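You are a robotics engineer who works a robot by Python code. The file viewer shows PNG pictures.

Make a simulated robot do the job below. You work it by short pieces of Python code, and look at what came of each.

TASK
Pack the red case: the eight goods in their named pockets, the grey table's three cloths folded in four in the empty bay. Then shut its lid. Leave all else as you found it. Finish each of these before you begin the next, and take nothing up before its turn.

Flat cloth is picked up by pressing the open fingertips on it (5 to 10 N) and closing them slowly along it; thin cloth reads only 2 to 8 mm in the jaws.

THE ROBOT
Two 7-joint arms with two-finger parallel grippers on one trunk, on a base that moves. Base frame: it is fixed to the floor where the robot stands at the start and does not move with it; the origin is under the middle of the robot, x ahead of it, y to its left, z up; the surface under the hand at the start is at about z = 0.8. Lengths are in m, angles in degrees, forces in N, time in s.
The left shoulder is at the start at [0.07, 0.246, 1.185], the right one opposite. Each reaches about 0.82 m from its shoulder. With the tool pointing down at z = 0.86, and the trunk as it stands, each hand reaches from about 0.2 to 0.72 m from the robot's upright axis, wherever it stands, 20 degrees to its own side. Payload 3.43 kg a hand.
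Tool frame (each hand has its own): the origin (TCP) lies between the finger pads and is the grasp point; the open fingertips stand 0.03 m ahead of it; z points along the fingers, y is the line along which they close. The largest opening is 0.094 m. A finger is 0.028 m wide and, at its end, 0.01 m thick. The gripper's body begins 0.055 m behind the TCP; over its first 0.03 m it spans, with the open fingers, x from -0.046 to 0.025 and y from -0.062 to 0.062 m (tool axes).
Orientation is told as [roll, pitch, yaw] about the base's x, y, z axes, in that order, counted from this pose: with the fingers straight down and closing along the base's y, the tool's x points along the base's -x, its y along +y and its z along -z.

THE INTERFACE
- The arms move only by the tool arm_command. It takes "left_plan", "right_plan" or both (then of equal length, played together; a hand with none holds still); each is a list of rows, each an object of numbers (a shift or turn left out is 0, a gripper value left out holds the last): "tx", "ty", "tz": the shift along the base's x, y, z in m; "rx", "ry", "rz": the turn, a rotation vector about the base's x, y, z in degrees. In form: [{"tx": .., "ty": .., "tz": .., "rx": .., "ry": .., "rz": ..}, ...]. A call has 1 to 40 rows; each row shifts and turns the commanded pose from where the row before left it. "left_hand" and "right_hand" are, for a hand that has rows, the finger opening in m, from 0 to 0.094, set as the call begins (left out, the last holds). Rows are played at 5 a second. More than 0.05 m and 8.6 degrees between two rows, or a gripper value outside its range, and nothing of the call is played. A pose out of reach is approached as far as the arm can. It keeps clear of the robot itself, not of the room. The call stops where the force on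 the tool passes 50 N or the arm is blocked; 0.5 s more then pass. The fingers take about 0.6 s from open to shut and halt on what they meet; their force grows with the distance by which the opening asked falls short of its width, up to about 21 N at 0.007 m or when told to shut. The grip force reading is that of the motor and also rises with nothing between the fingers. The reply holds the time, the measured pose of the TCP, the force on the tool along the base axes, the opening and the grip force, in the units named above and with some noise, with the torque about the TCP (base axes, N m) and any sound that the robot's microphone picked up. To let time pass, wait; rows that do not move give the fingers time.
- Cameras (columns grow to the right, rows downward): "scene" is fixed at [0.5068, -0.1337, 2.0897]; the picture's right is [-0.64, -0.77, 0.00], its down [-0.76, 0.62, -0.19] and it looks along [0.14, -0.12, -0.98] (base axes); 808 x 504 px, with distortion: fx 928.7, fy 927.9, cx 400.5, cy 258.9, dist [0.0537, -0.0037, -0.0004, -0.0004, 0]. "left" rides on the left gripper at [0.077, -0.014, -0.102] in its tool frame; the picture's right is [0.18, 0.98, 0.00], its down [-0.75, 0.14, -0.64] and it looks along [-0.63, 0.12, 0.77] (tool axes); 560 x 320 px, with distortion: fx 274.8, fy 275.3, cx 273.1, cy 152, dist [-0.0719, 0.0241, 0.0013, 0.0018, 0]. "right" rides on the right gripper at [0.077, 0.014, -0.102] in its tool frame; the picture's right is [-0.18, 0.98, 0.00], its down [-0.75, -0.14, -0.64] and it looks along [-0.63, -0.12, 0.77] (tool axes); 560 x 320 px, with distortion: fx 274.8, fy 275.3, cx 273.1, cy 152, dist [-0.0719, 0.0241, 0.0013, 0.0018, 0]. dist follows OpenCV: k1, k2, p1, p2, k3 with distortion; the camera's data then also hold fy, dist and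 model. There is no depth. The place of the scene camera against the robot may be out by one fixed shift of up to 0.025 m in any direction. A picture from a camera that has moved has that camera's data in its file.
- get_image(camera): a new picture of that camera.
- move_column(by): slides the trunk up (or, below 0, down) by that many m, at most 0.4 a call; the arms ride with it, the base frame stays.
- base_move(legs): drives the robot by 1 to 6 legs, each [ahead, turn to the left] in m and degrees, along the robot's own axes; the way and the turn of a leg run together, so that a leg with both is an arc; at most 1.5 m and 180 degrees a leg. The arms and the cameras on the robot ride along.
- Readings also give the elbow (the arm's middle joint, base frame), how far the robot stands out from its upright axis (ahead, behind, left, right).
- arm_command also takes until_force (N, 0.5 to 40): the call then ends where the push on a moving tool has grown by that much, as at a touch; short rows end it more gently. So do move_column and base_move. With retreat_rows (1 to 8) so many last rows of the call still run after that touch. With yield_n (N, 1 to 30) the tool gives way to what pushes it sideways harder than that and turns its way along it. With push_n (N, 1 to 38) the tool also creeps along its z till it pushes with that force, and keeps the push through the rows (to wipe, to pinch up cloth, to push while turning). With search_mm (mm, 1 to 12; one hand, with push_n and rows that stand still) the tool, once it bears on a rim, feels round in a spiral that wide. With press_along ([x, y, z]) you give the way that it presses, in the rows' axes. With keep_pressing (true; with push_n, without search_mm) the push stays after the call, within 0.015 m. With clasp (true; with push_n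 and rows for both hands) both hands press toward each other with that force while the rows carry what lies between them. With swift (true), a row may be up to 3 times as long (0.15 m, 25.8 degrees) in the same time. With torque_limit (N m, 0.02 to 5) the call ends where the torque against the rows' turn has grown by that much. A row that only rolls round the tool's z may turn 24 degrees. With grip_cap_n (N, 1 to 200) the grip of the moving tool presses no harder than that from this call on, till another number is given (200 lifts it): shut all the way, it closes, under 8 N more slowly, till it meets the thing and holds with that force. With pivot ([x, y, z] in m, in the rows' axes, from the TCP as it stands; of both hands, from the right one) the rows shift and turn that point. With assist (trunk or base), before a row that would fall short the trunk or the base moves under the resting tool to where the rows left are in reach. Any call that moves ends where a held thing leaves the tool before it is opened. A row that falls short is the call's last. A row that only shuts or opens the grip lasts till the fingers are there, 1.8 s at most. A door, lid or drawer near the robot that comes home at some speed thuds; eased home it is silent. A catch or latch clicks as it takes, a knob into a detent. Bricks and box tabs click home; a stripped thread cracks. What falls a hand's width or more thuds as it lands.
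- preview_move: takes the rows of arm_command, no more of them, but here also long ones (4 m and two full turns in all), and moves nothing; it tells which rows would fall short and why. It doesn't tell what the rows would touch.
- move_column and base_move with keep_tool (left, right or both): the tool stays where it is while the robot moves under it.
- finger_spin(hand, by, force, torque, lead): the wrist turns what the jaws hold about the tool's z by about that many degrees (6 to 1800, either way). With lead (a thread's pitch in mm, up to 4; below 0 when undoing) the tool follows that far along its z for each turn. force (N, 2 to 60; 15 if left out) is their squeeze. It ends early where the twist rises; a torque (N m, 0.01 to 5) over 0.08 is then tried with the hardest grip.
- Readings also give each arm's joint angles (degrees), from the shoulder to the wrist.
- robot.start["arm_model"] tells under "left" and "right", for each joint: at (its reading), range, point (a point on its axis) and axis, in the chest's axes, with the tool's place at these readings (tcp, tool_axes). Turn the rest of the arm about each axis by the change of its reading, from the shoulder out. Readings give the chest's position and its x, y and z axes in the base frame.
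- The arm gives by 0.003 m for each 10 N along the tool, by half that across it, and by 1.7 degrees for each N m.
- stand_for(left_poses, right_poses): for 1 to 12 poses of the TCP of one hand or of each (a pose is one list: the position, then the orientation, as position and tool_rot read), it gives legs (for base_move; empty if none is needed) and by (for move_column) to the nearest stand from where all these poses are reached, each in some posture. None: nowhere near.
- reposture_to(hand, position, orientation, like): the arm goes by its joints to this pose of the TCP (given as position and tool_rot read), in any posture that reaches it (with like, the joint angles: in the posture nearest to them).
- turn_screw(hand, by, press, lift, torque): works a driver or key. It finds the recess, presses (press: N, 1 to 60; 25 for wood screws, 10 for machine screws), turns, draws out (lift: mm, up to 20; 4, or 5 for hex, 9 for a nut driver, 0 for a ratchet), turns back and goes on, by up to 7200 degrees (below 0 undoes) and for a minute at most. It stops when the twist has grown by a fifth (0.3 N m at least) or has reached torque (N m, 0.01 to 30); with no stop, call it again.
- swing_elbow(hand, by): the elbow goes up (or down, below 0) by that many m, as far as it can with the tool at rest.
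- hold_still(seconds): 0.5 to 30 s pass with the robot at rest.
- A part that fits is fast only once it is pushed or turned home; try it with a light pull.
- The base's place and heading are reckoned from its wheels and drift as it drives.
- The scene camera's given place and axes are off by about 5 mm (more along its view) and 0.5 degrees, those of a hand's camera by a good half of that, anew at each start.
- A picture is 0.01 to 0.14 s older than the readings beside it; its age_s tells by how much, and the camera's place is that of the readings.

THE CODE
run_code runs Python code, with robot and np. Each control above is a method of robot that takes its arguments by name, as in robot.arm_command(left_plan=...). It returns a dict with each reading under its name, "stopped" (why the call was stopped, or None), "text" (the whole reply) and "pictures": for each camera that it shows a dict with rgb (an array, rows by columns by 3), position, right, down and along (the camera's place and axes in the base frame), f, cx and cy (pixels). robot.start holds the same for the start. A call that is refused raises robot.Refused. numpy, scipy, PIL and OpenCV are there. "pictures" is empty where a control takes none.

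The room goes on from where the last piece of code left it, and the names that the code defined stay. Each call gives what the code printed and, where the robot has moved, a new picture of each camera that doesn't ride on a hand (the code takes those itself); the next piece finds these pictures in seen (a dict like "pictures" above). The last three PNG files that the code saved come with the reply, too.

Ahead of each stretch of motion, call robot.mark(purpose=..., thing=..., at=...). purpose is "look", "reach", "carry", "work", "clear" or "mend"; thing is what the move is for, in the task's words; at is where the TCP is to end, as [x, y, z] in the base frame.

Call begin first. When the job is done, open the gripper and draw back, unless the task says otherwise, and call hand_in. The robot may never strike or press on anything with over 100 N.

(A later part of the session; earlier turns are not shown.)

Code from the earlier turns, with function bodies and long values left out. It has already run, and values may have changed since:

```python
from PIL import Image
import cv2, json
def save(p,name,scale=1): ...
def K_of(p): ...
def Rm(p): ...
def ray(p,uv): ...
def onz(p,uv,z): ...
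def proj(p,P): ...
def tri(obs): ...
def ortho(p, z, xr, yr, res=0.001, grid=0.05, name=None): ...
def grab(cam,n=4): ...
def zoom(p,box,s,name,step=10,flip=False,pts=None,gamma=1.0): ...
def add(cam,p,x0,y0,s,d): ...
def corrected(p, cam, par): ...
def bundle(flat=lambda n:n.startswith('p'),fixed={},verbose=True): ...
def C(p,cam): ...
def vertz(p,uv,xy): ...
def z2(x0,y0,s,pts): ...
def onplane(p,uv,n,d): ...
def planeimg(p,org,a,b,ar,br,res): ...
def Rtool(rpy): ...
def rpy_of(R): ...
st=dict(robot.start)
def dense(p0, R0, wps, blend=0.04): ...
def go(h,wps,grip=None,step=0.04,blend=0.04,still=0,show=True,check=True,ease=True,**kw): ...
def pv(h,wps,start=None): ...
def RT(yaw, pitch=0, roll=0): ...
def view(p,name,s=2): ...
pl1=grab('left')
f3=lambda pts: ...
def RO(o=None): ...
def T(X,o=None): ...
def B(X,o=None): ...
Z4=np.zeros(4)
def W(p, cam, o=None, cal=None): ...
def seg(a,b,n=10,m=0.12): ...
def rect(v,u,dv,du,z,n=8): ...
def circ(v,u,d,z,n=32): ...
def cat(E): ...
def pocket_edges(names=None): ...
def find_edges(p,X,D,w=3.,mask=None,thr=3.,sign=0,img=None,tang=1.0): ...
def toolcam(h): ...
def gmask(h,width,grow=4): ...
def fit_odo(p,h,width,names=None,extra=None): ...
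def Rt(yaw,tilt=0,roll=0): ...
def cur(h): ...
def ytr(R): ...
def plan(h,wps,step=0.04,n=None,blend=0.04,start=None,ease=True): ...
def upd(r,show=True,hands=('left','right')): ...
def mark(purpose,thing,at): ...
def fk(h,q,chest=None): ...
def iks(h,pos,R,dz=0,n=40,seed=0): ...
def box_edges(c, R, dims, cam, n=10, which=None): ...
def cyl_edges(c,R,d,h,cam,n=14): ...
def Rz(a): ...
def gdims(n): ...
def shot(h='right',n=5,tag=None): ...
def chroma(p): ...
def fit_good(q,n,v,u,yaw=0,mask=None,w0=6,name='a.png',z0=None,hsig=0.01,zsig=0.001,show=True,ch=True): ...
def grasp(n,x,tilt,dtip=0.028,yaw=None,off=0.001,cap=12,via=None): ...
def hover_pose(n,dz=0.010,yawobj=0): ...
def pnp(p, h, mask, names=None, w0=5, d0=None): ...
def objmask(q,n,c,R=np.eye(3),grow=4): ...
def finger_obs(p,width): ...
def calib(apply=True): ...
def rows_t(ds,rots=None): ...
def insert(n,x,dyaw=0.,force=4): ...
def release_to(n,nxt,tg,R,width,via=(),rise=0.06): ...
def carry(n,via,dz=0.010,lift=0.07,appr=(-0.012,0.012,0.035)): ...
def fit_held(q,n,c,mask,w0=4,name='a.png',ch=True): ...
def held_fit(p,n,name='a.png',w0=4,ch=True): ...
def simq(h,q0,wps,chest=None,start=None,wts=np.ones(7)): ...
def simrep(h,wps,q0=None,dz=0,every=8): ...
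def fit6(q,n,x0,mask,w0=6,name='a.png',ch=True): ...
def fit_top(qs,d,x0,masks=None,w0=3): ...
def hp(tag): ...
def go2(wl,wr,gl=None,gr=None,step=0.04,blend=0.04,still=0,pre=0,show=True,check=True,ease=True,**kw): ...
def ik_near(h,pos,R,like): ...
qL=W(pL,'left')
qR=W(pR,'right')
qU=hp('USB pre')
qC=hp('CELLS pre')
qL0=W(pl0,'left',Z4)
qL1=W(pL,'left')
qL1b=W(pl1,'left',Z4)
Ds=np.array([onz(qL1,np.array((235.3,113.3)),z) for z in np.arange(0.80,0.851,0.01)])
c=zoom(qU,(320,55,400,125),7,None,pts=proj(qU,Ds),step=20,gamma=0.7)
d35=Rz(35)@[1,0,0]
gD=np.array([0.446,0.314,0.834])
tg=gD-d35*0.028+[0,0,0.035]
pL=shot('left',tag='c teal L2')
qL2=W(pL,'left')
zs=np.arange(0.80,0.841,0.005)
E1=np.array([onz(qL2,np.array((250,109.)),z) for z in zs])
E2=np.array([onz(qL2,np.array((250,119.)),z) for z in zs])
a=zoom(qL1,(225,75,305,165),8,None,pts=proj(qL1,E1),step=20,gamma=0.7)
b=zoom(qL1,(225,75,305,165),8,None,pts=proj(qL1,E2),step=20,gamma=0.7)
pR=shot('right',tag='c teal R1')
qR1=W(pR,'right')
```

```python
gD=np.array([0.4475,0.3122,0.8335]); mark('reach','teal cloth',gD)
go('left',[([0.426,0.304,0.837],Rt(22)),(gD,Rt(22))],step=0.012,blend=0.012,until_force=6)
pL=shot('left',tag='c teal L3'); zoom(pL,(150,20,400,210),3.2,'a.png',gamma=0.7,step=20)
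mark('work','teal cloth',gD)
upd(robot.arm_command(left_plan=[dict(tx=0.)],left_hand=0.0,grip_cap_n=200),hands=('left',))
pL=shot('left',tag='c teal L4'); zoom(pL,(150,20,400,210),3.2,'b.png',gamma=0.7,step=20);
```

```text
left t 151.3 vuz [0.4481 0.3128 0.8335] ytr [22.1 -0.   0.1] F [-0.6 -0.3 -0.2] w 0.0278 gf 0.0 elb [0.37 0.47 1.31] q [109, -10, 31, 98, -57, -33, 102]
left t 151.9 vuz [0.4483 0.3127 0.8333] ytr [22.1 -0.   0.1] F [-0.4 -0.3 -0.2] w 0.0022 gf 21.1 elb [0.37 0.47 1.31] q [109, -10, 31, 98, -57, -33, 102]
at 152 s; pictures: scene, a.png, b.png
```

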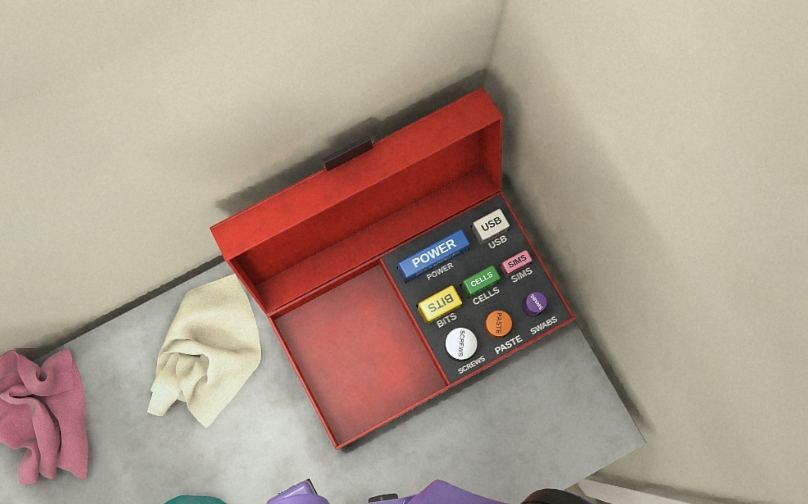

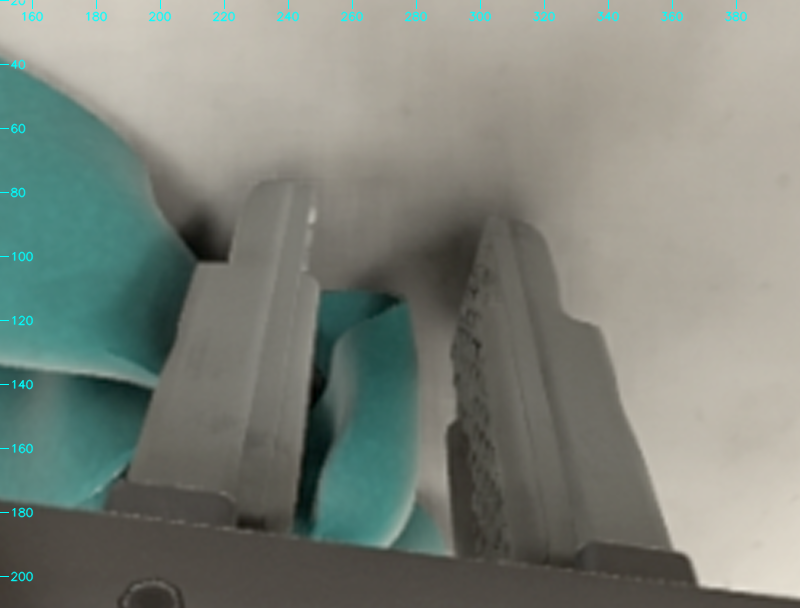

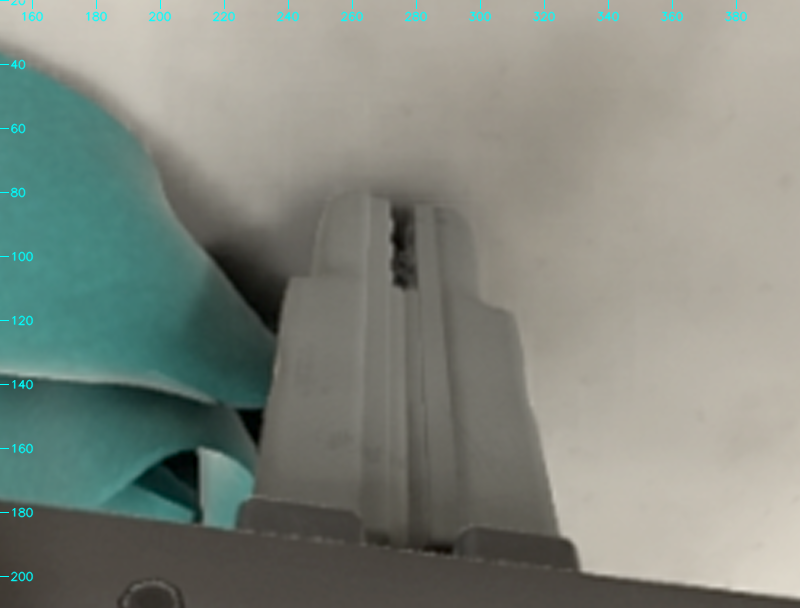

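```python
tl=np.array([0.43,0.375,0.875]); tr=np.array([0.478,0.16,0.875])
mark('work','teal cloth',tl)
go2([([0.435,0.33,0.865],Rt(0)),(tl,Rt(-90))],[(tr,Rt(108))],gr=0.032,step=0.04)
pR=shot('right',tag='c teal R2'); pL=shot('left',tag='c teal L5'); view(pR,'a.png',2); view(pL,'b.png',2)
```

```text
left t 156.3 vuz [0.4304 0.3749 0.8748] ytr [-89.8  -0.    0. ] F [-0.1 -1.  -0.6] w 0.0022 gf 21.3 elb [0.35 0.59 1.31] q [108, 16, 40, 112, -75, -50, -1]
right t 156.3 vuz [0.4787 0.1603 0.8747] ytr [107.8  -0.5  -0. ] F [-0.7  0.4 -1. ] w 0.0318 gf 0.0 elb [0.45 0.01 1.36] q [119, 10, 24, 116, -69, -31, -9]
at 156 s; pictures: scene, a.png, b.png
```

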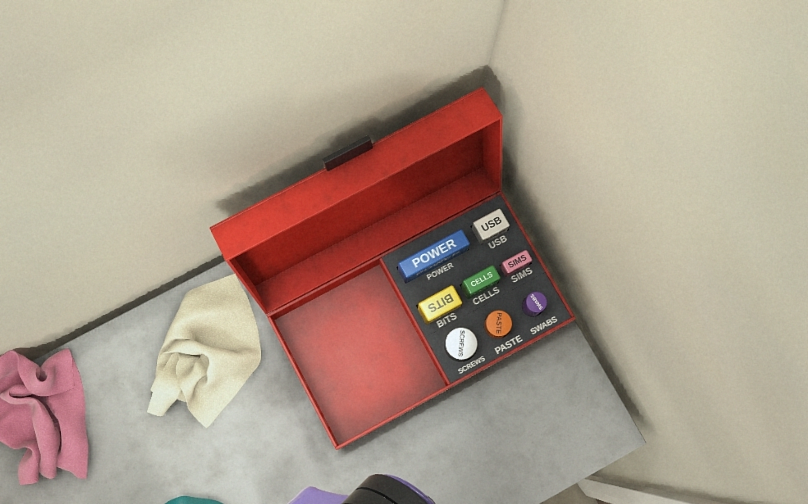

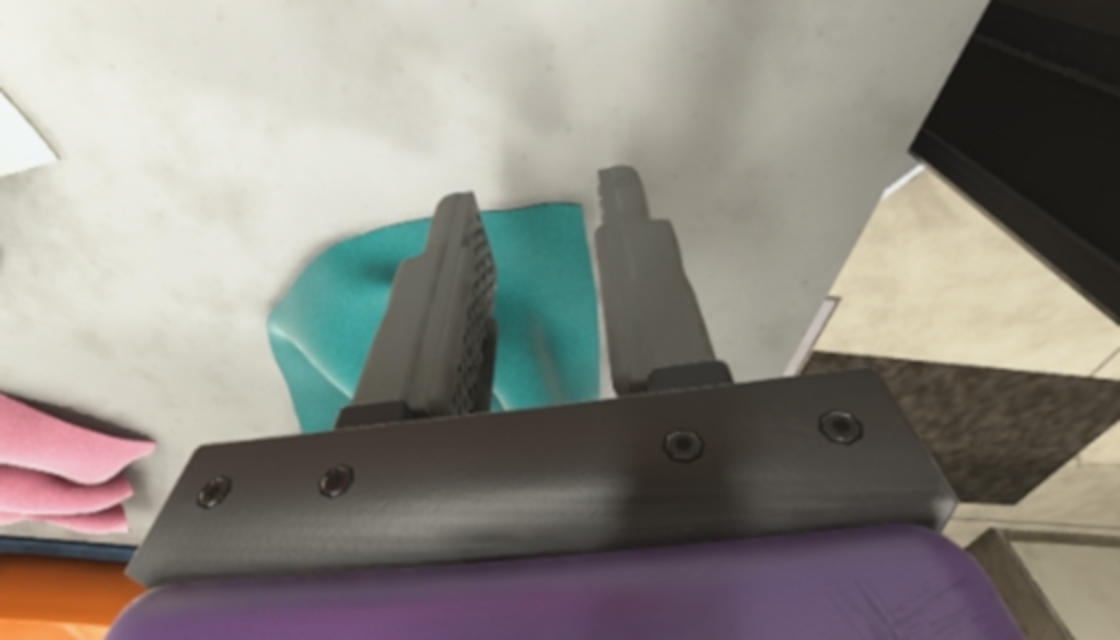

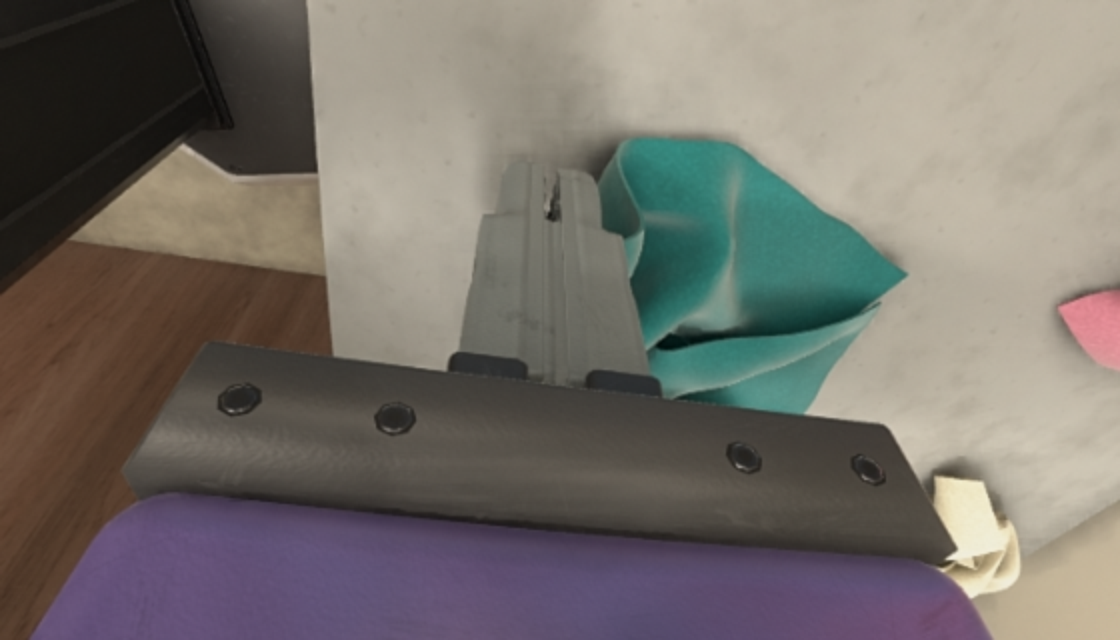

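```python
qR2=W(pR,'right'); f2=lambda pts:(np.array(pts,float)+0.5)/2-0.5
print(onz(qR2,f2([(581,204),(590,250),(599,330),(600,395),(540,204),(485,212),(400,224)]),0.8015))
ortho(qR2,0.8015,(0.42,0.62),(0.10,0.30),0.00025,name='a.png');
```

```text
[[0.4632 0.1753 0.8015]
 [0.4565 0.1944 0.8015]
 [0.4455 0.2341 0.8015]
 [0.4372 0.2749 0.8015]
 [0.4778 0.1772 0.8015]
 [0.4973 0.183  0.8015]
 [0.5284 0.1919 0.8015]]
at 156 s; pictures: a.png
```

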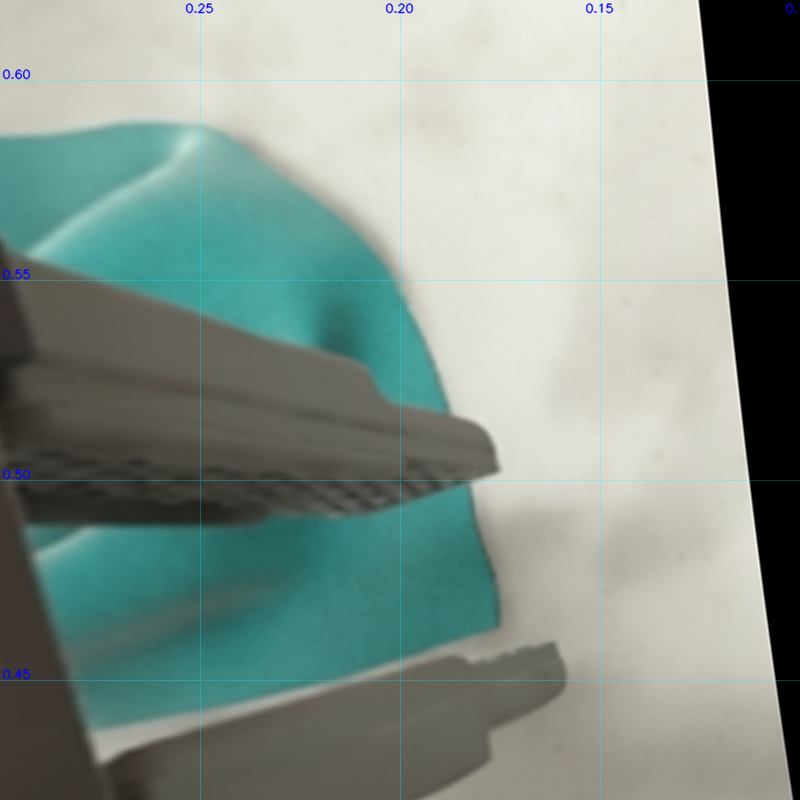

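```python
def dirv(a): return np.array([np.cos(np.radians(a)),np.sin(np.radians(a)),0])
ZC=0.8310
def press(h,xy,R,thing,width=None,z0=0.839,via=(),force=4,zlow=0.826):
    tg=np.array([xy[0],xy[1],z0]); mark('reach',thing,[xy[0],xy[1],ZC])
    rows=plan(h,list(via)+[(tg+[0,0,0.012],R),(tg,R)],0.025,blend=0.012)
    a={h+'_plan':rows}
    t=robot.preview_move(**a)['text']; assert 'every row is in reach' in t,t
    if width is not None: a[h+'_hand']=width
    upd(robot.arm_command(**a),show=False)
    n=int(np.ceil((z0-zlow)/0.002))
    r=robot.arm_command(**{h+'_plan':rows_t([(0,0,-0.002)]*n)},until_force=force); r2=dict(r); r2['stopped']=None; upd(r2,show=False)
    print(h,'touch' if r['stopped'] else 'NO TOUCH',cur(h)[0],st[h+'_ft_force'])
def pinch(h,thing,push=7,cap=7.5):
    mark('work',thing,cur(h)[0])
    upd(robot.arm_command(**{h+'_plan':[dict(tx=0.)]*4},push_n=push),hands=(h,))
    upd(robot.arm_command(**{h+'_plan':[dict(tx=0.)]*6,h+'_hand':0.0},push_n=push,grip_cap_n=cap),hands=(h,))
A=np.array([0.4632,0.1753,0]); c=A+dirv(16)*0.021+dirv(106)*0.014
press('right',c,Rt(106),'teal cloth')
pR=shot('right',tag='c teal R3'); zoom(pR,(150,20,400,210),3.2,'a.png',gamma=0.7,step=20)
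pinch('right','teal cloth')
pR=shot('right',tag='c teal R4'); zoom(pR,(150,20,400,210),3.2,'b.png',gamma=0.7,step=20);
```

```text
right touch [0.4794 0.1951 0.8313] [-0.8, 0.2, 0.2]
right t 160.4 vuz [0.4794 0.1951 0.8309] ytr [106.3  -0.    0. ] F [-1.6 -1.   8.2] w 0.0318 gf 0.2 elb [0.46 0.05 1.32] q [111, 2, 24, 107, -69, -28, -5]
right t 163.7 vuz [0.4792 0.1948 0.8309] ytr [106.3   0.1  -0.3] F [-0.4 -0.5  7.2] w 0.003 gf 10.5 elb [0.46 0.05 1.32] q [111, 2, 24, 107, -70, -27, -5]
at 164 s; pictures: scene, a.png, b.png
```

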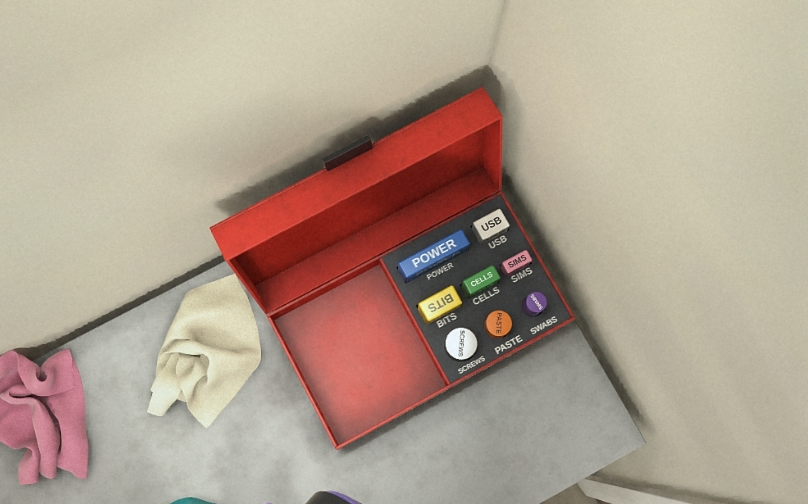

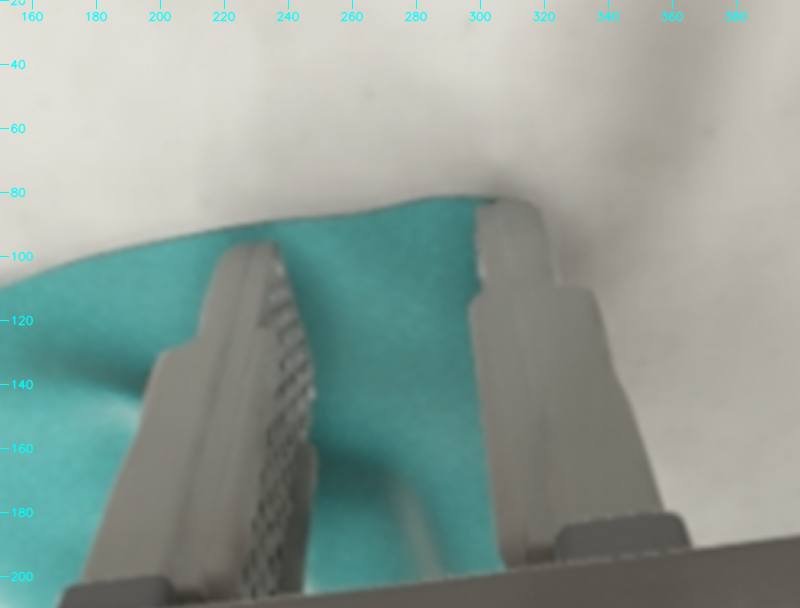

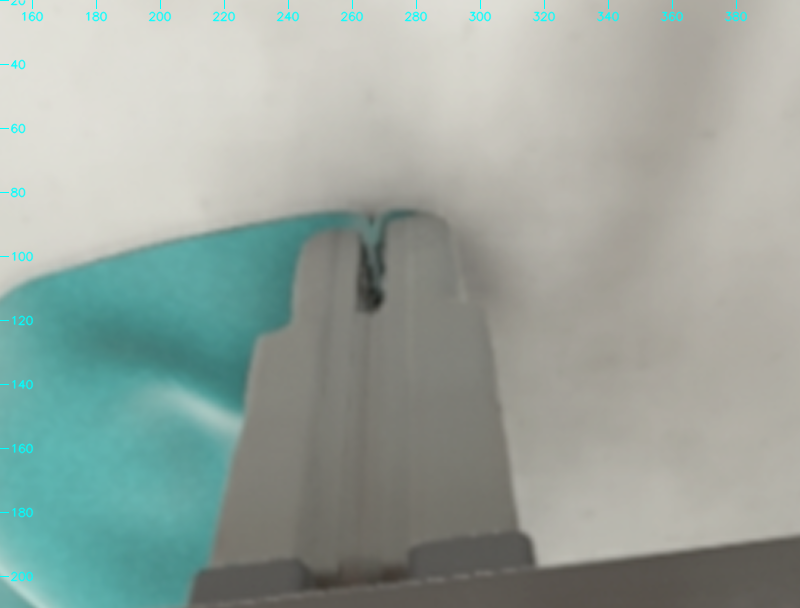

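```python
tl=np.array([0.54,0.355,1.12]); tr=np.array([0.54,0.16,1.12])
simrep('left',[([0.49,0.365,0.98],None),(tl,Rt(-90))],every=33); simrep('right',[([0.50,0.175,0.96],None),(tr,Rt(90))],every=33)
mark('work','teal cloth',tr)
go2([([0.48,0.367,0.98],Rt(-90)),(tl,Rt(-90))],[([0.495,0.18,0.96],Rt(94)),(tr,Rt(90))],gl=0.0,gr=0.0,step=0.03,grip_cap_n=200,still=3)
def both(tag,s=2):
    global pL,pR,qL,qR
    pR=shot('right',tag='c '+tag+' R'); pL=shot('left',tag='c '+tag+' L'); qL=W(pL,'left'); qR=W(pR,'right')
    im=np.vstack([pL['rgb'][:230],pR['rgb'][:230]]); im=cv2.resize(im,None,fx=2.5,fy=2.5,interpolation=cv2.INTER_CUBIC); Image.fromarray(im).save('hands.png')
both('teal hang')
```

```text
[108.  16.  40. 112. -75. -50.  -1.] [0.34 0.59 1.31]
[117.  18.  51. 105. -51. -66. -12.] [0.32 0.6  1.36]
[125.  17.  58.  93. -31. -85. -16.] [0.31 0.58 1.4 ]
[125.  17.  58.  93. -31. -85. -16.] [0.31 0.58 1.4 ]
min elbow u [0.308 0.582 1.397]
[111.   2.  24. 107. -70. -27.  -5.] [0.46 0.05 1.32]
[132.  19.  31. 118. -50. -46. -16.] [ 0.42 -0.04  1.41]
[148.  26.  34. 113. -25. -70. -12.] [ 0.37 -0.08  1.46]
[148.  26.  34. 113. -25. -70. -12.] [ 0.37 -0.08  1.46]
min elbow u [ 0.367 -0.084  1.46 ]
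left t 166.7 vuz [0.5413 0.3551 1.1194] ytr [-90.1  -0.    0. ] F [ 0.3 -0.3 -0.4] w 0.0022 gf 21.0 elb [0.31 0.58 1.4 ] q [125, 17, 58, 92, -30, -85, -17]
right t 166.7 vuz [0.5401 0.1597 1.1178] ytr [90.3 -0.   0.3] F [-0.7  0.2 -0.6] w 0.0026 gf 10.4 elb [ 0.37 -0.09  1.46] q [148, 27, 34, 113, -25, -70, -12]
at 167 s; pictures: scene, hands.png
```

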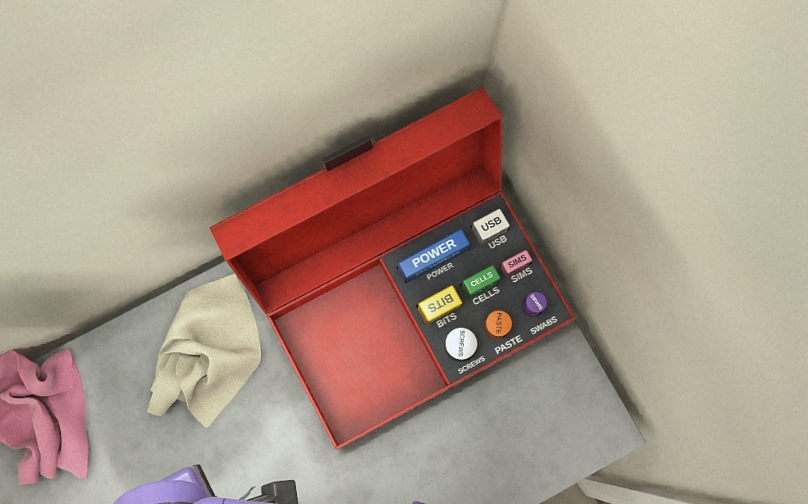

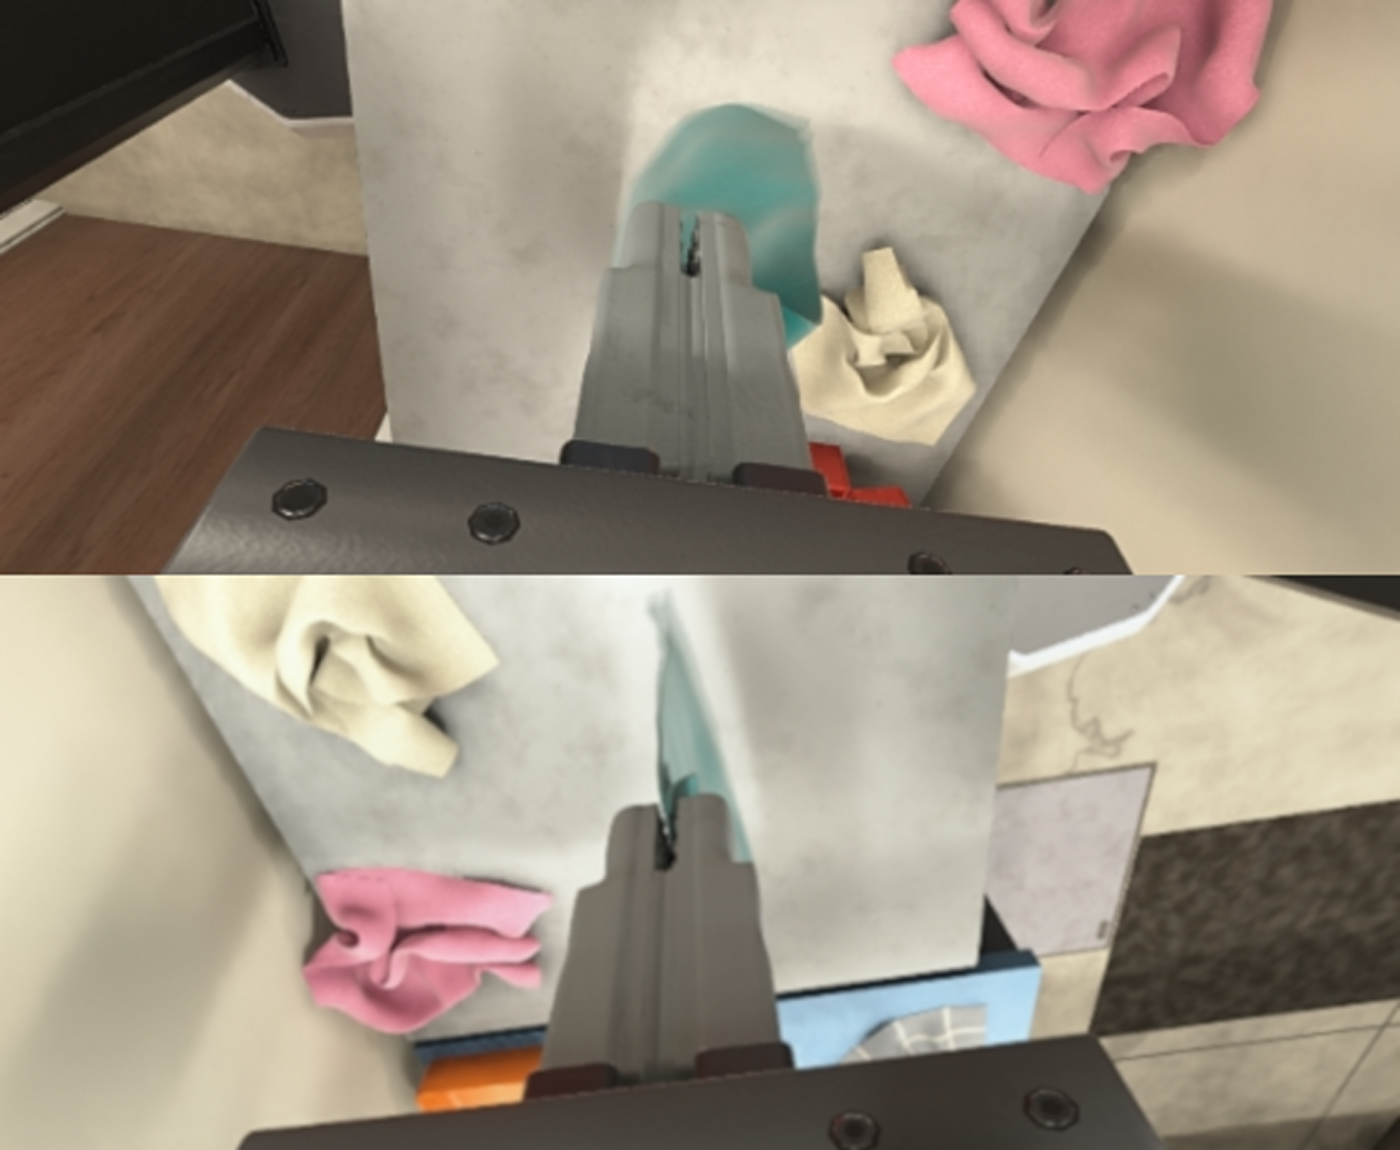

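```python
both('teal hang2')
zoom(pL,(220,20,360,160),7,'a.png',gamma=0.7,step=20); zoom(pR,(220,0,360,140),7,'b.png',gamma=0.7,step=20);
```

```text
at 168 s; pictures: hands.png, a.png, b.png
```

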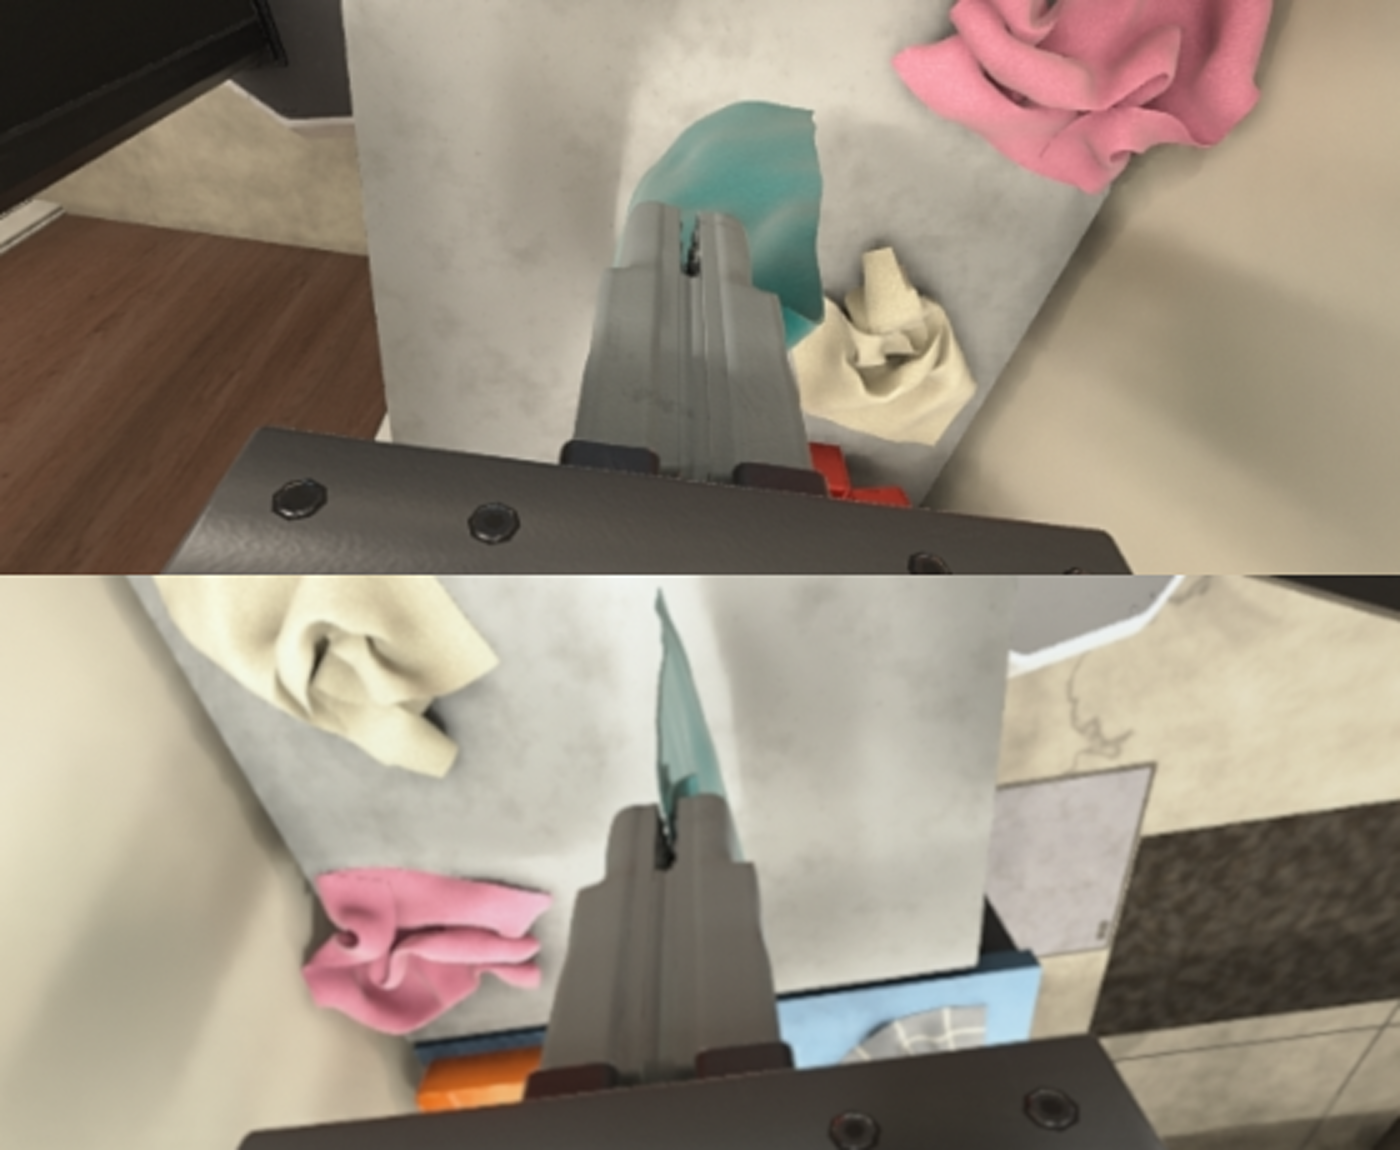

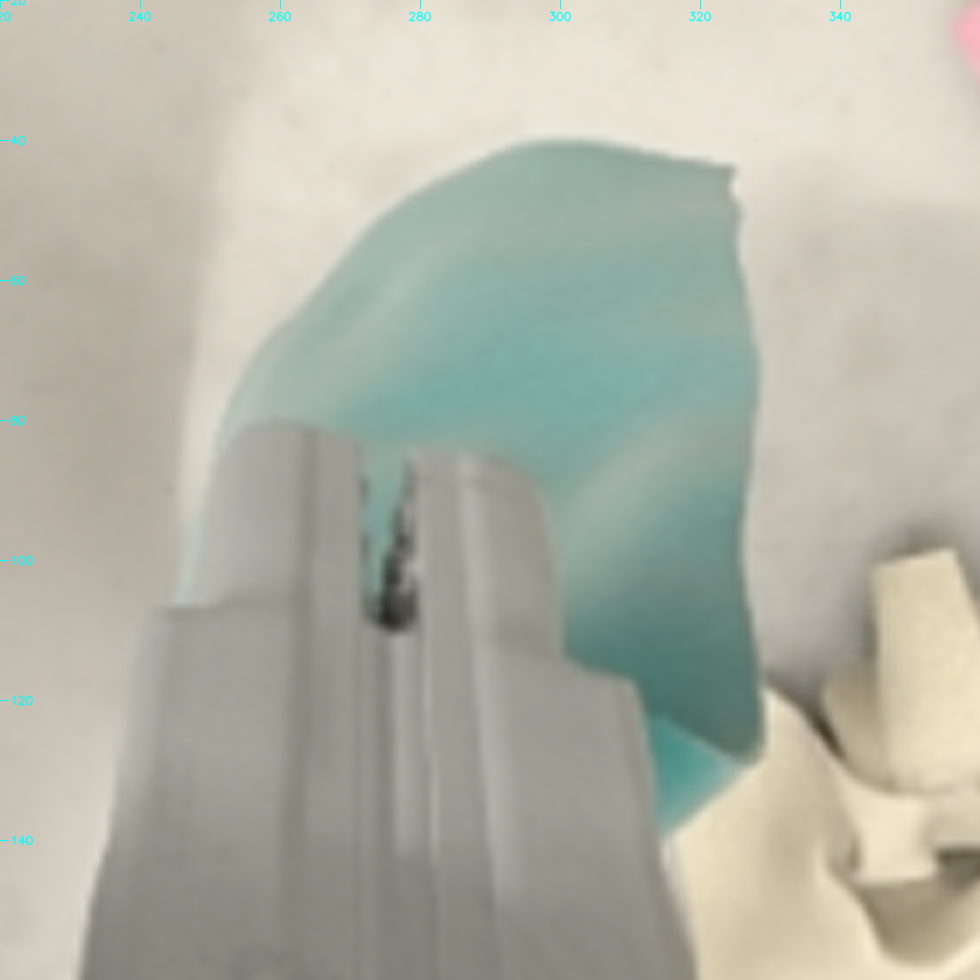

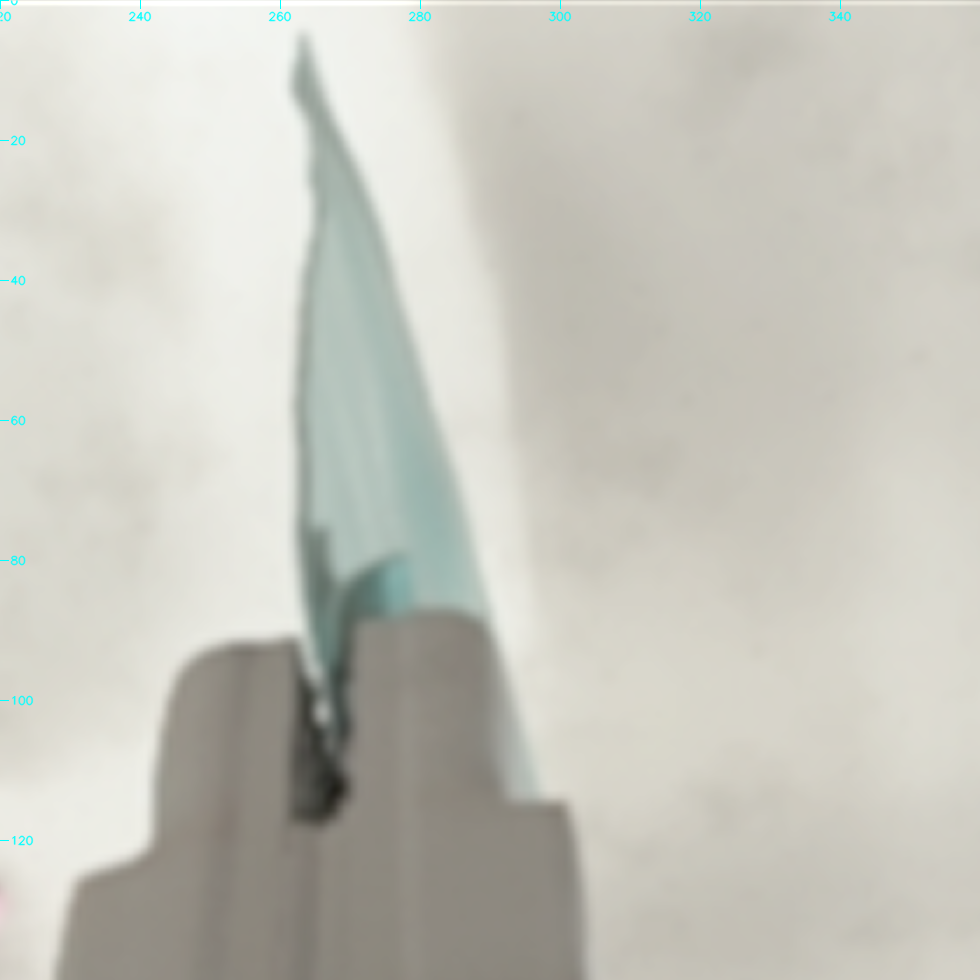

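```python
mark('work','teal cloth',cur('right')[0]-[0,0.02,0])
r=robot.arm_command(left_plan=rows_t([(0,0.003,0)]*10),right_plan=rows_t([(0,-0.003,0)]*10),until_force=3); upd(r)
print(np.linalg.norm(cur('left')[0]-cur('right')[0]))
import time; time.sleep(1.0)
both('teal taut')
```

```text
STOPPED: stopped in row 5 (left hand): the force on the tool changed by as much as was asked; the commanded pose now lies on the row's line, as far along as the tool got
stopped in row 5 (left hand): the force on the tool changed by as much as was asked; the commanded pose now lies on the row's line, as far along as the tool got
left t 169.4 vuz [0.5406 0.3623 1.1197] ytr [-90.2  -0.    0. ] F [-0.  -1.  -0.3] w 0.0022 gf 20.7 elb [0.31 0.59 1.4 ] q [126, 18, 58, 93, -31, -85, -18]
right t 169.4 vuz [0.5404 0.1526 1.1172] ytr [90.3  0.1  0.3] F [ 0.2  0.7 -0.2] w 0.0026 gf 10.2 elb [ 0.37 -0.09  1.46] q [148, 28, 33, 113, -26, -70, -12]
0.20968333267095887
at 171 s; pictures: scene, hands.png
```

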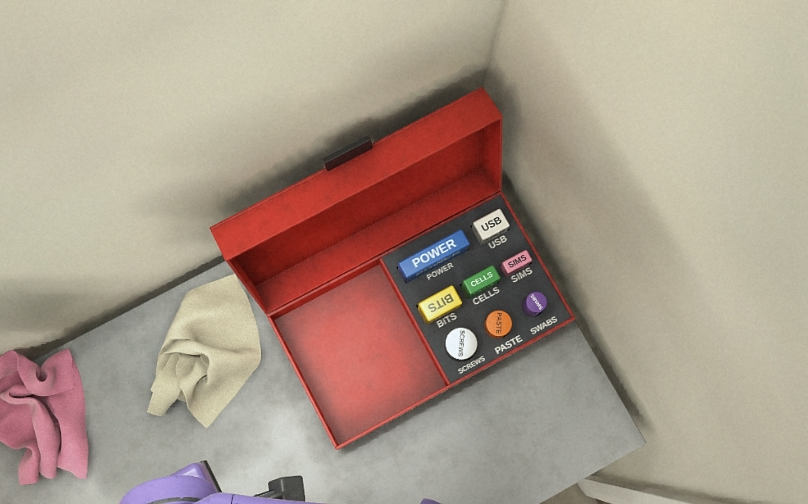

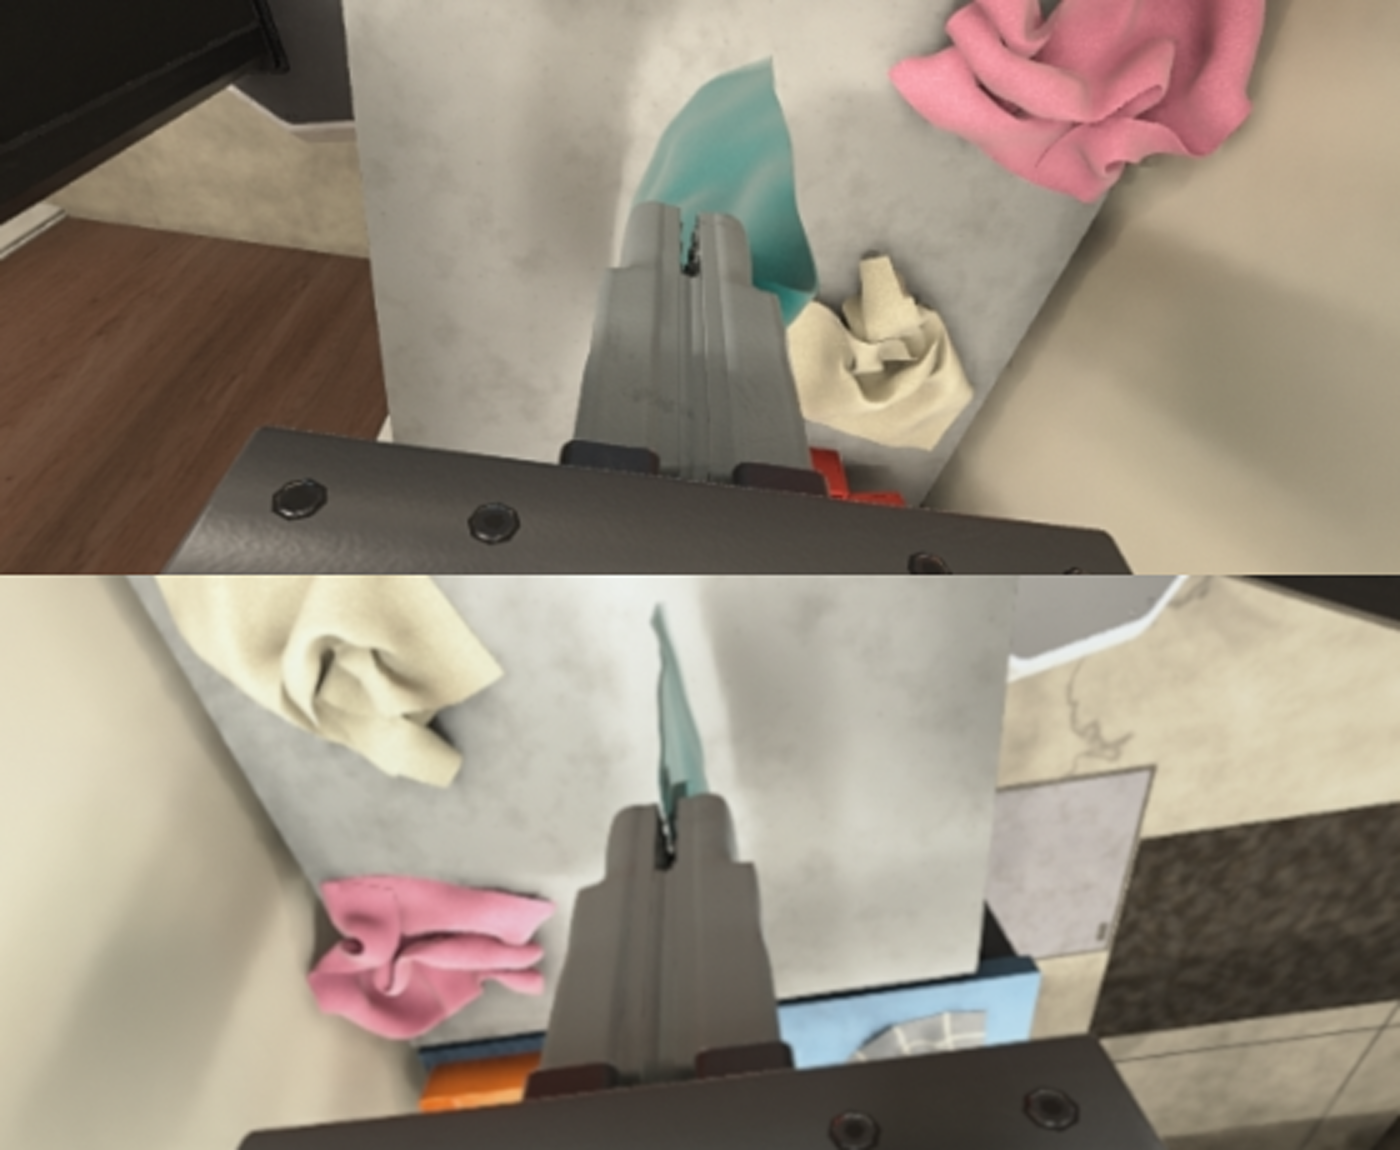

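```python
uL,uR=0.3615,0.1535
def sym(pts,uL,uR): return [([v,uL,z],Rt(-90)) for v,z in pts],[([v,uR,z],Rt(90)) for v,z in pts]
mark('work','teal cloth',[0.395,uR,0.838])
wl,wr=sym([(0.645,1.085)],uL,uR); go2(wl,wr,step=0.02,show=False)
wl,wr=sym([(0.42,0.85),(0.395,0.838)],uL,uR); go2(wl,wr,step=0.018,blend=0.02)
both('teal laid')
def ortho2(name='o.png',vr=(0.34,0.70),ur=(0.08,0.44),z=0.802,res=0.0005,qs=None):
    Image.fromarray(np.hstack([ortho(q,z,vr,ur,res) for q in (qs or (qL,qR))])).save(name)
ortho2()
```

```text
left t 178.1 vuz [0.3956 0.3611 0.8388] ytr [-90.2  -0.   -0.1] F [-0.1  0.2 -0.2] w 0.0022 gf 21.2 elb [0.36 0.55 1.3 ] q [106, 8, 35, 113, -84, -42, 8]
right t 178.1 vuz [0.395  0.1528 0.8385] ytr [89.9  0.2 -0.1] F [-0.8  0.   1. ] w 0.0026 gf 9.7 elb [0.46 0.04 1.34] q [114, 3, 22, 126, -106, -27, 50]
at 178 s; pictures: scene, hands.png, o.png
```

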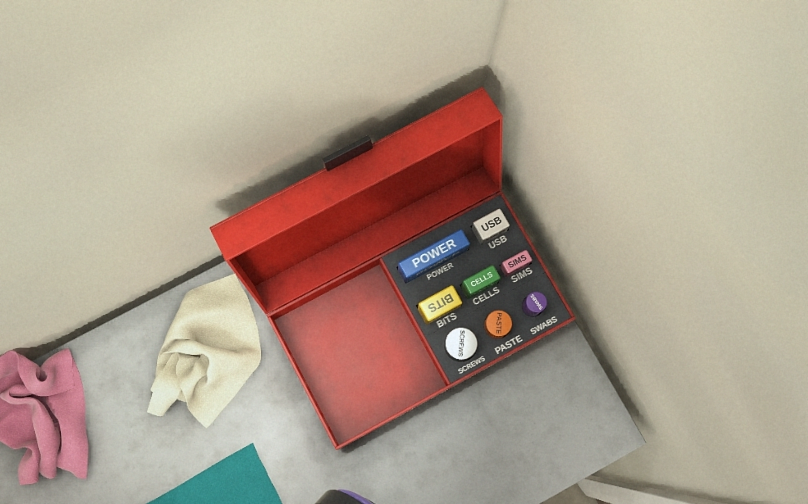

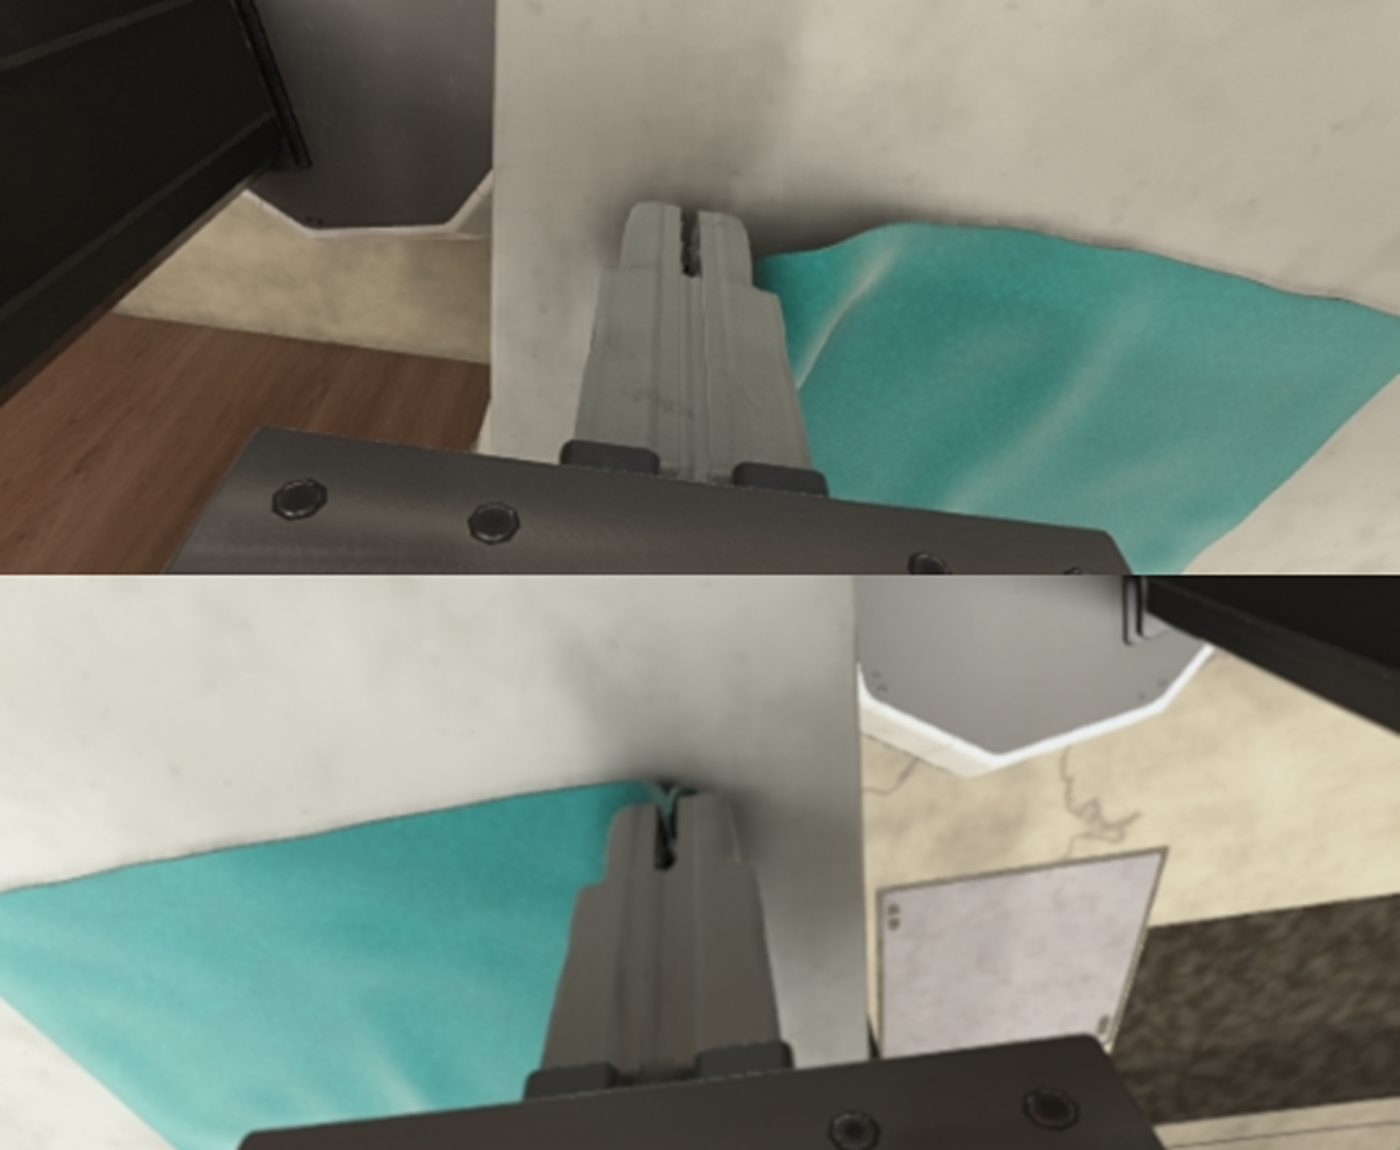

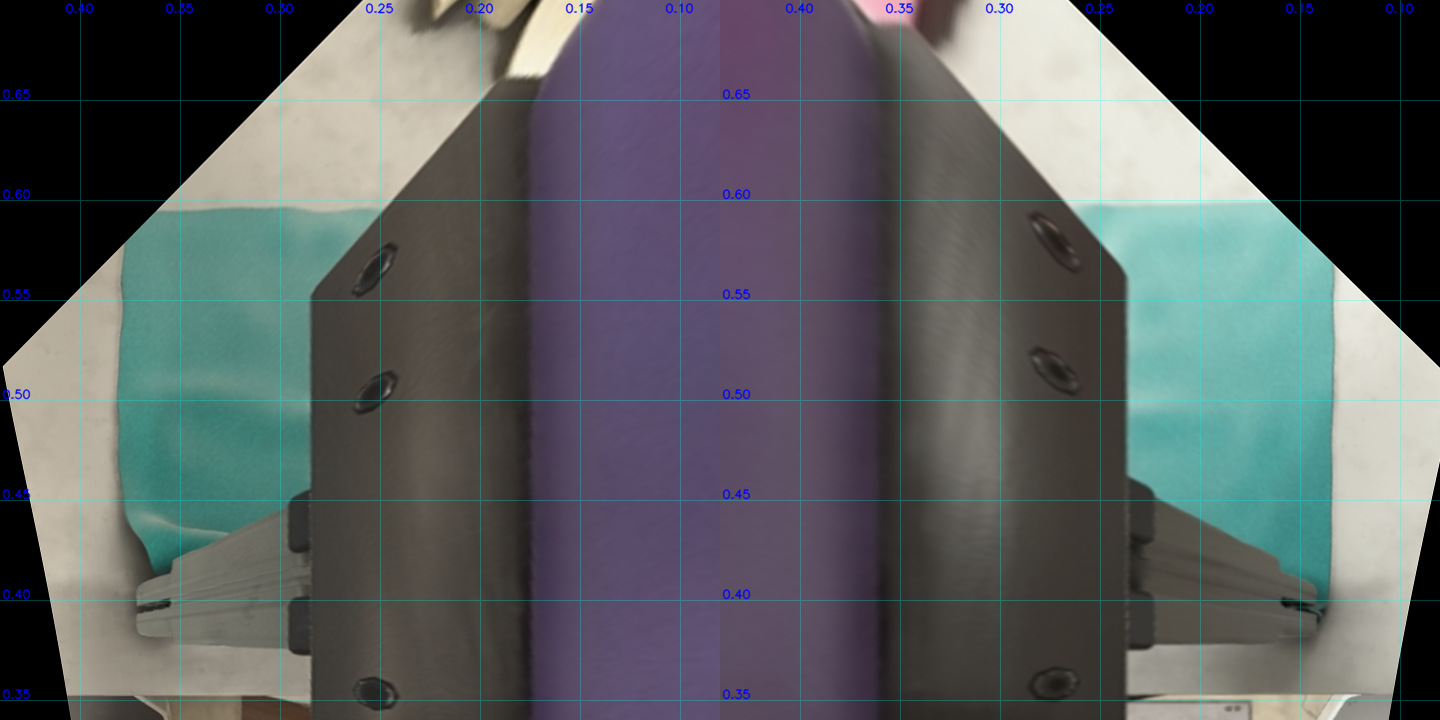

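```python
p0=cur('left')[0]; mark('clear','teal cloth',p0+[0,0.015,0.04])
rows=[dict(tx=0.)]*2+plan('left',[(p0+[0,0.004,0.02],None),(p0+[-0.003,0.015,0.04],None)],0.015,blend=0.01)
upd(robot.arm_command(left_plan=rows,left_hand=0.032),hands=('left',))
both('teal L released'); ortho2(vr=(0.33,0.5),ur=(0.27,0.44),res=0.0002,qs=[qL])
```

```text
left t 180.2 vuz [0.3924 0.3759 0.8785] ytr [-90.1  -0.   -0.1] F [-0.3 -0.2 -0.5] w 0.0322 gf 0.0 elb [0.34 0.58 1.33] q [112, 13, 36, 119, -80, -44, 5]
at 180 s; pictures: scene, hands.png, o.png
```

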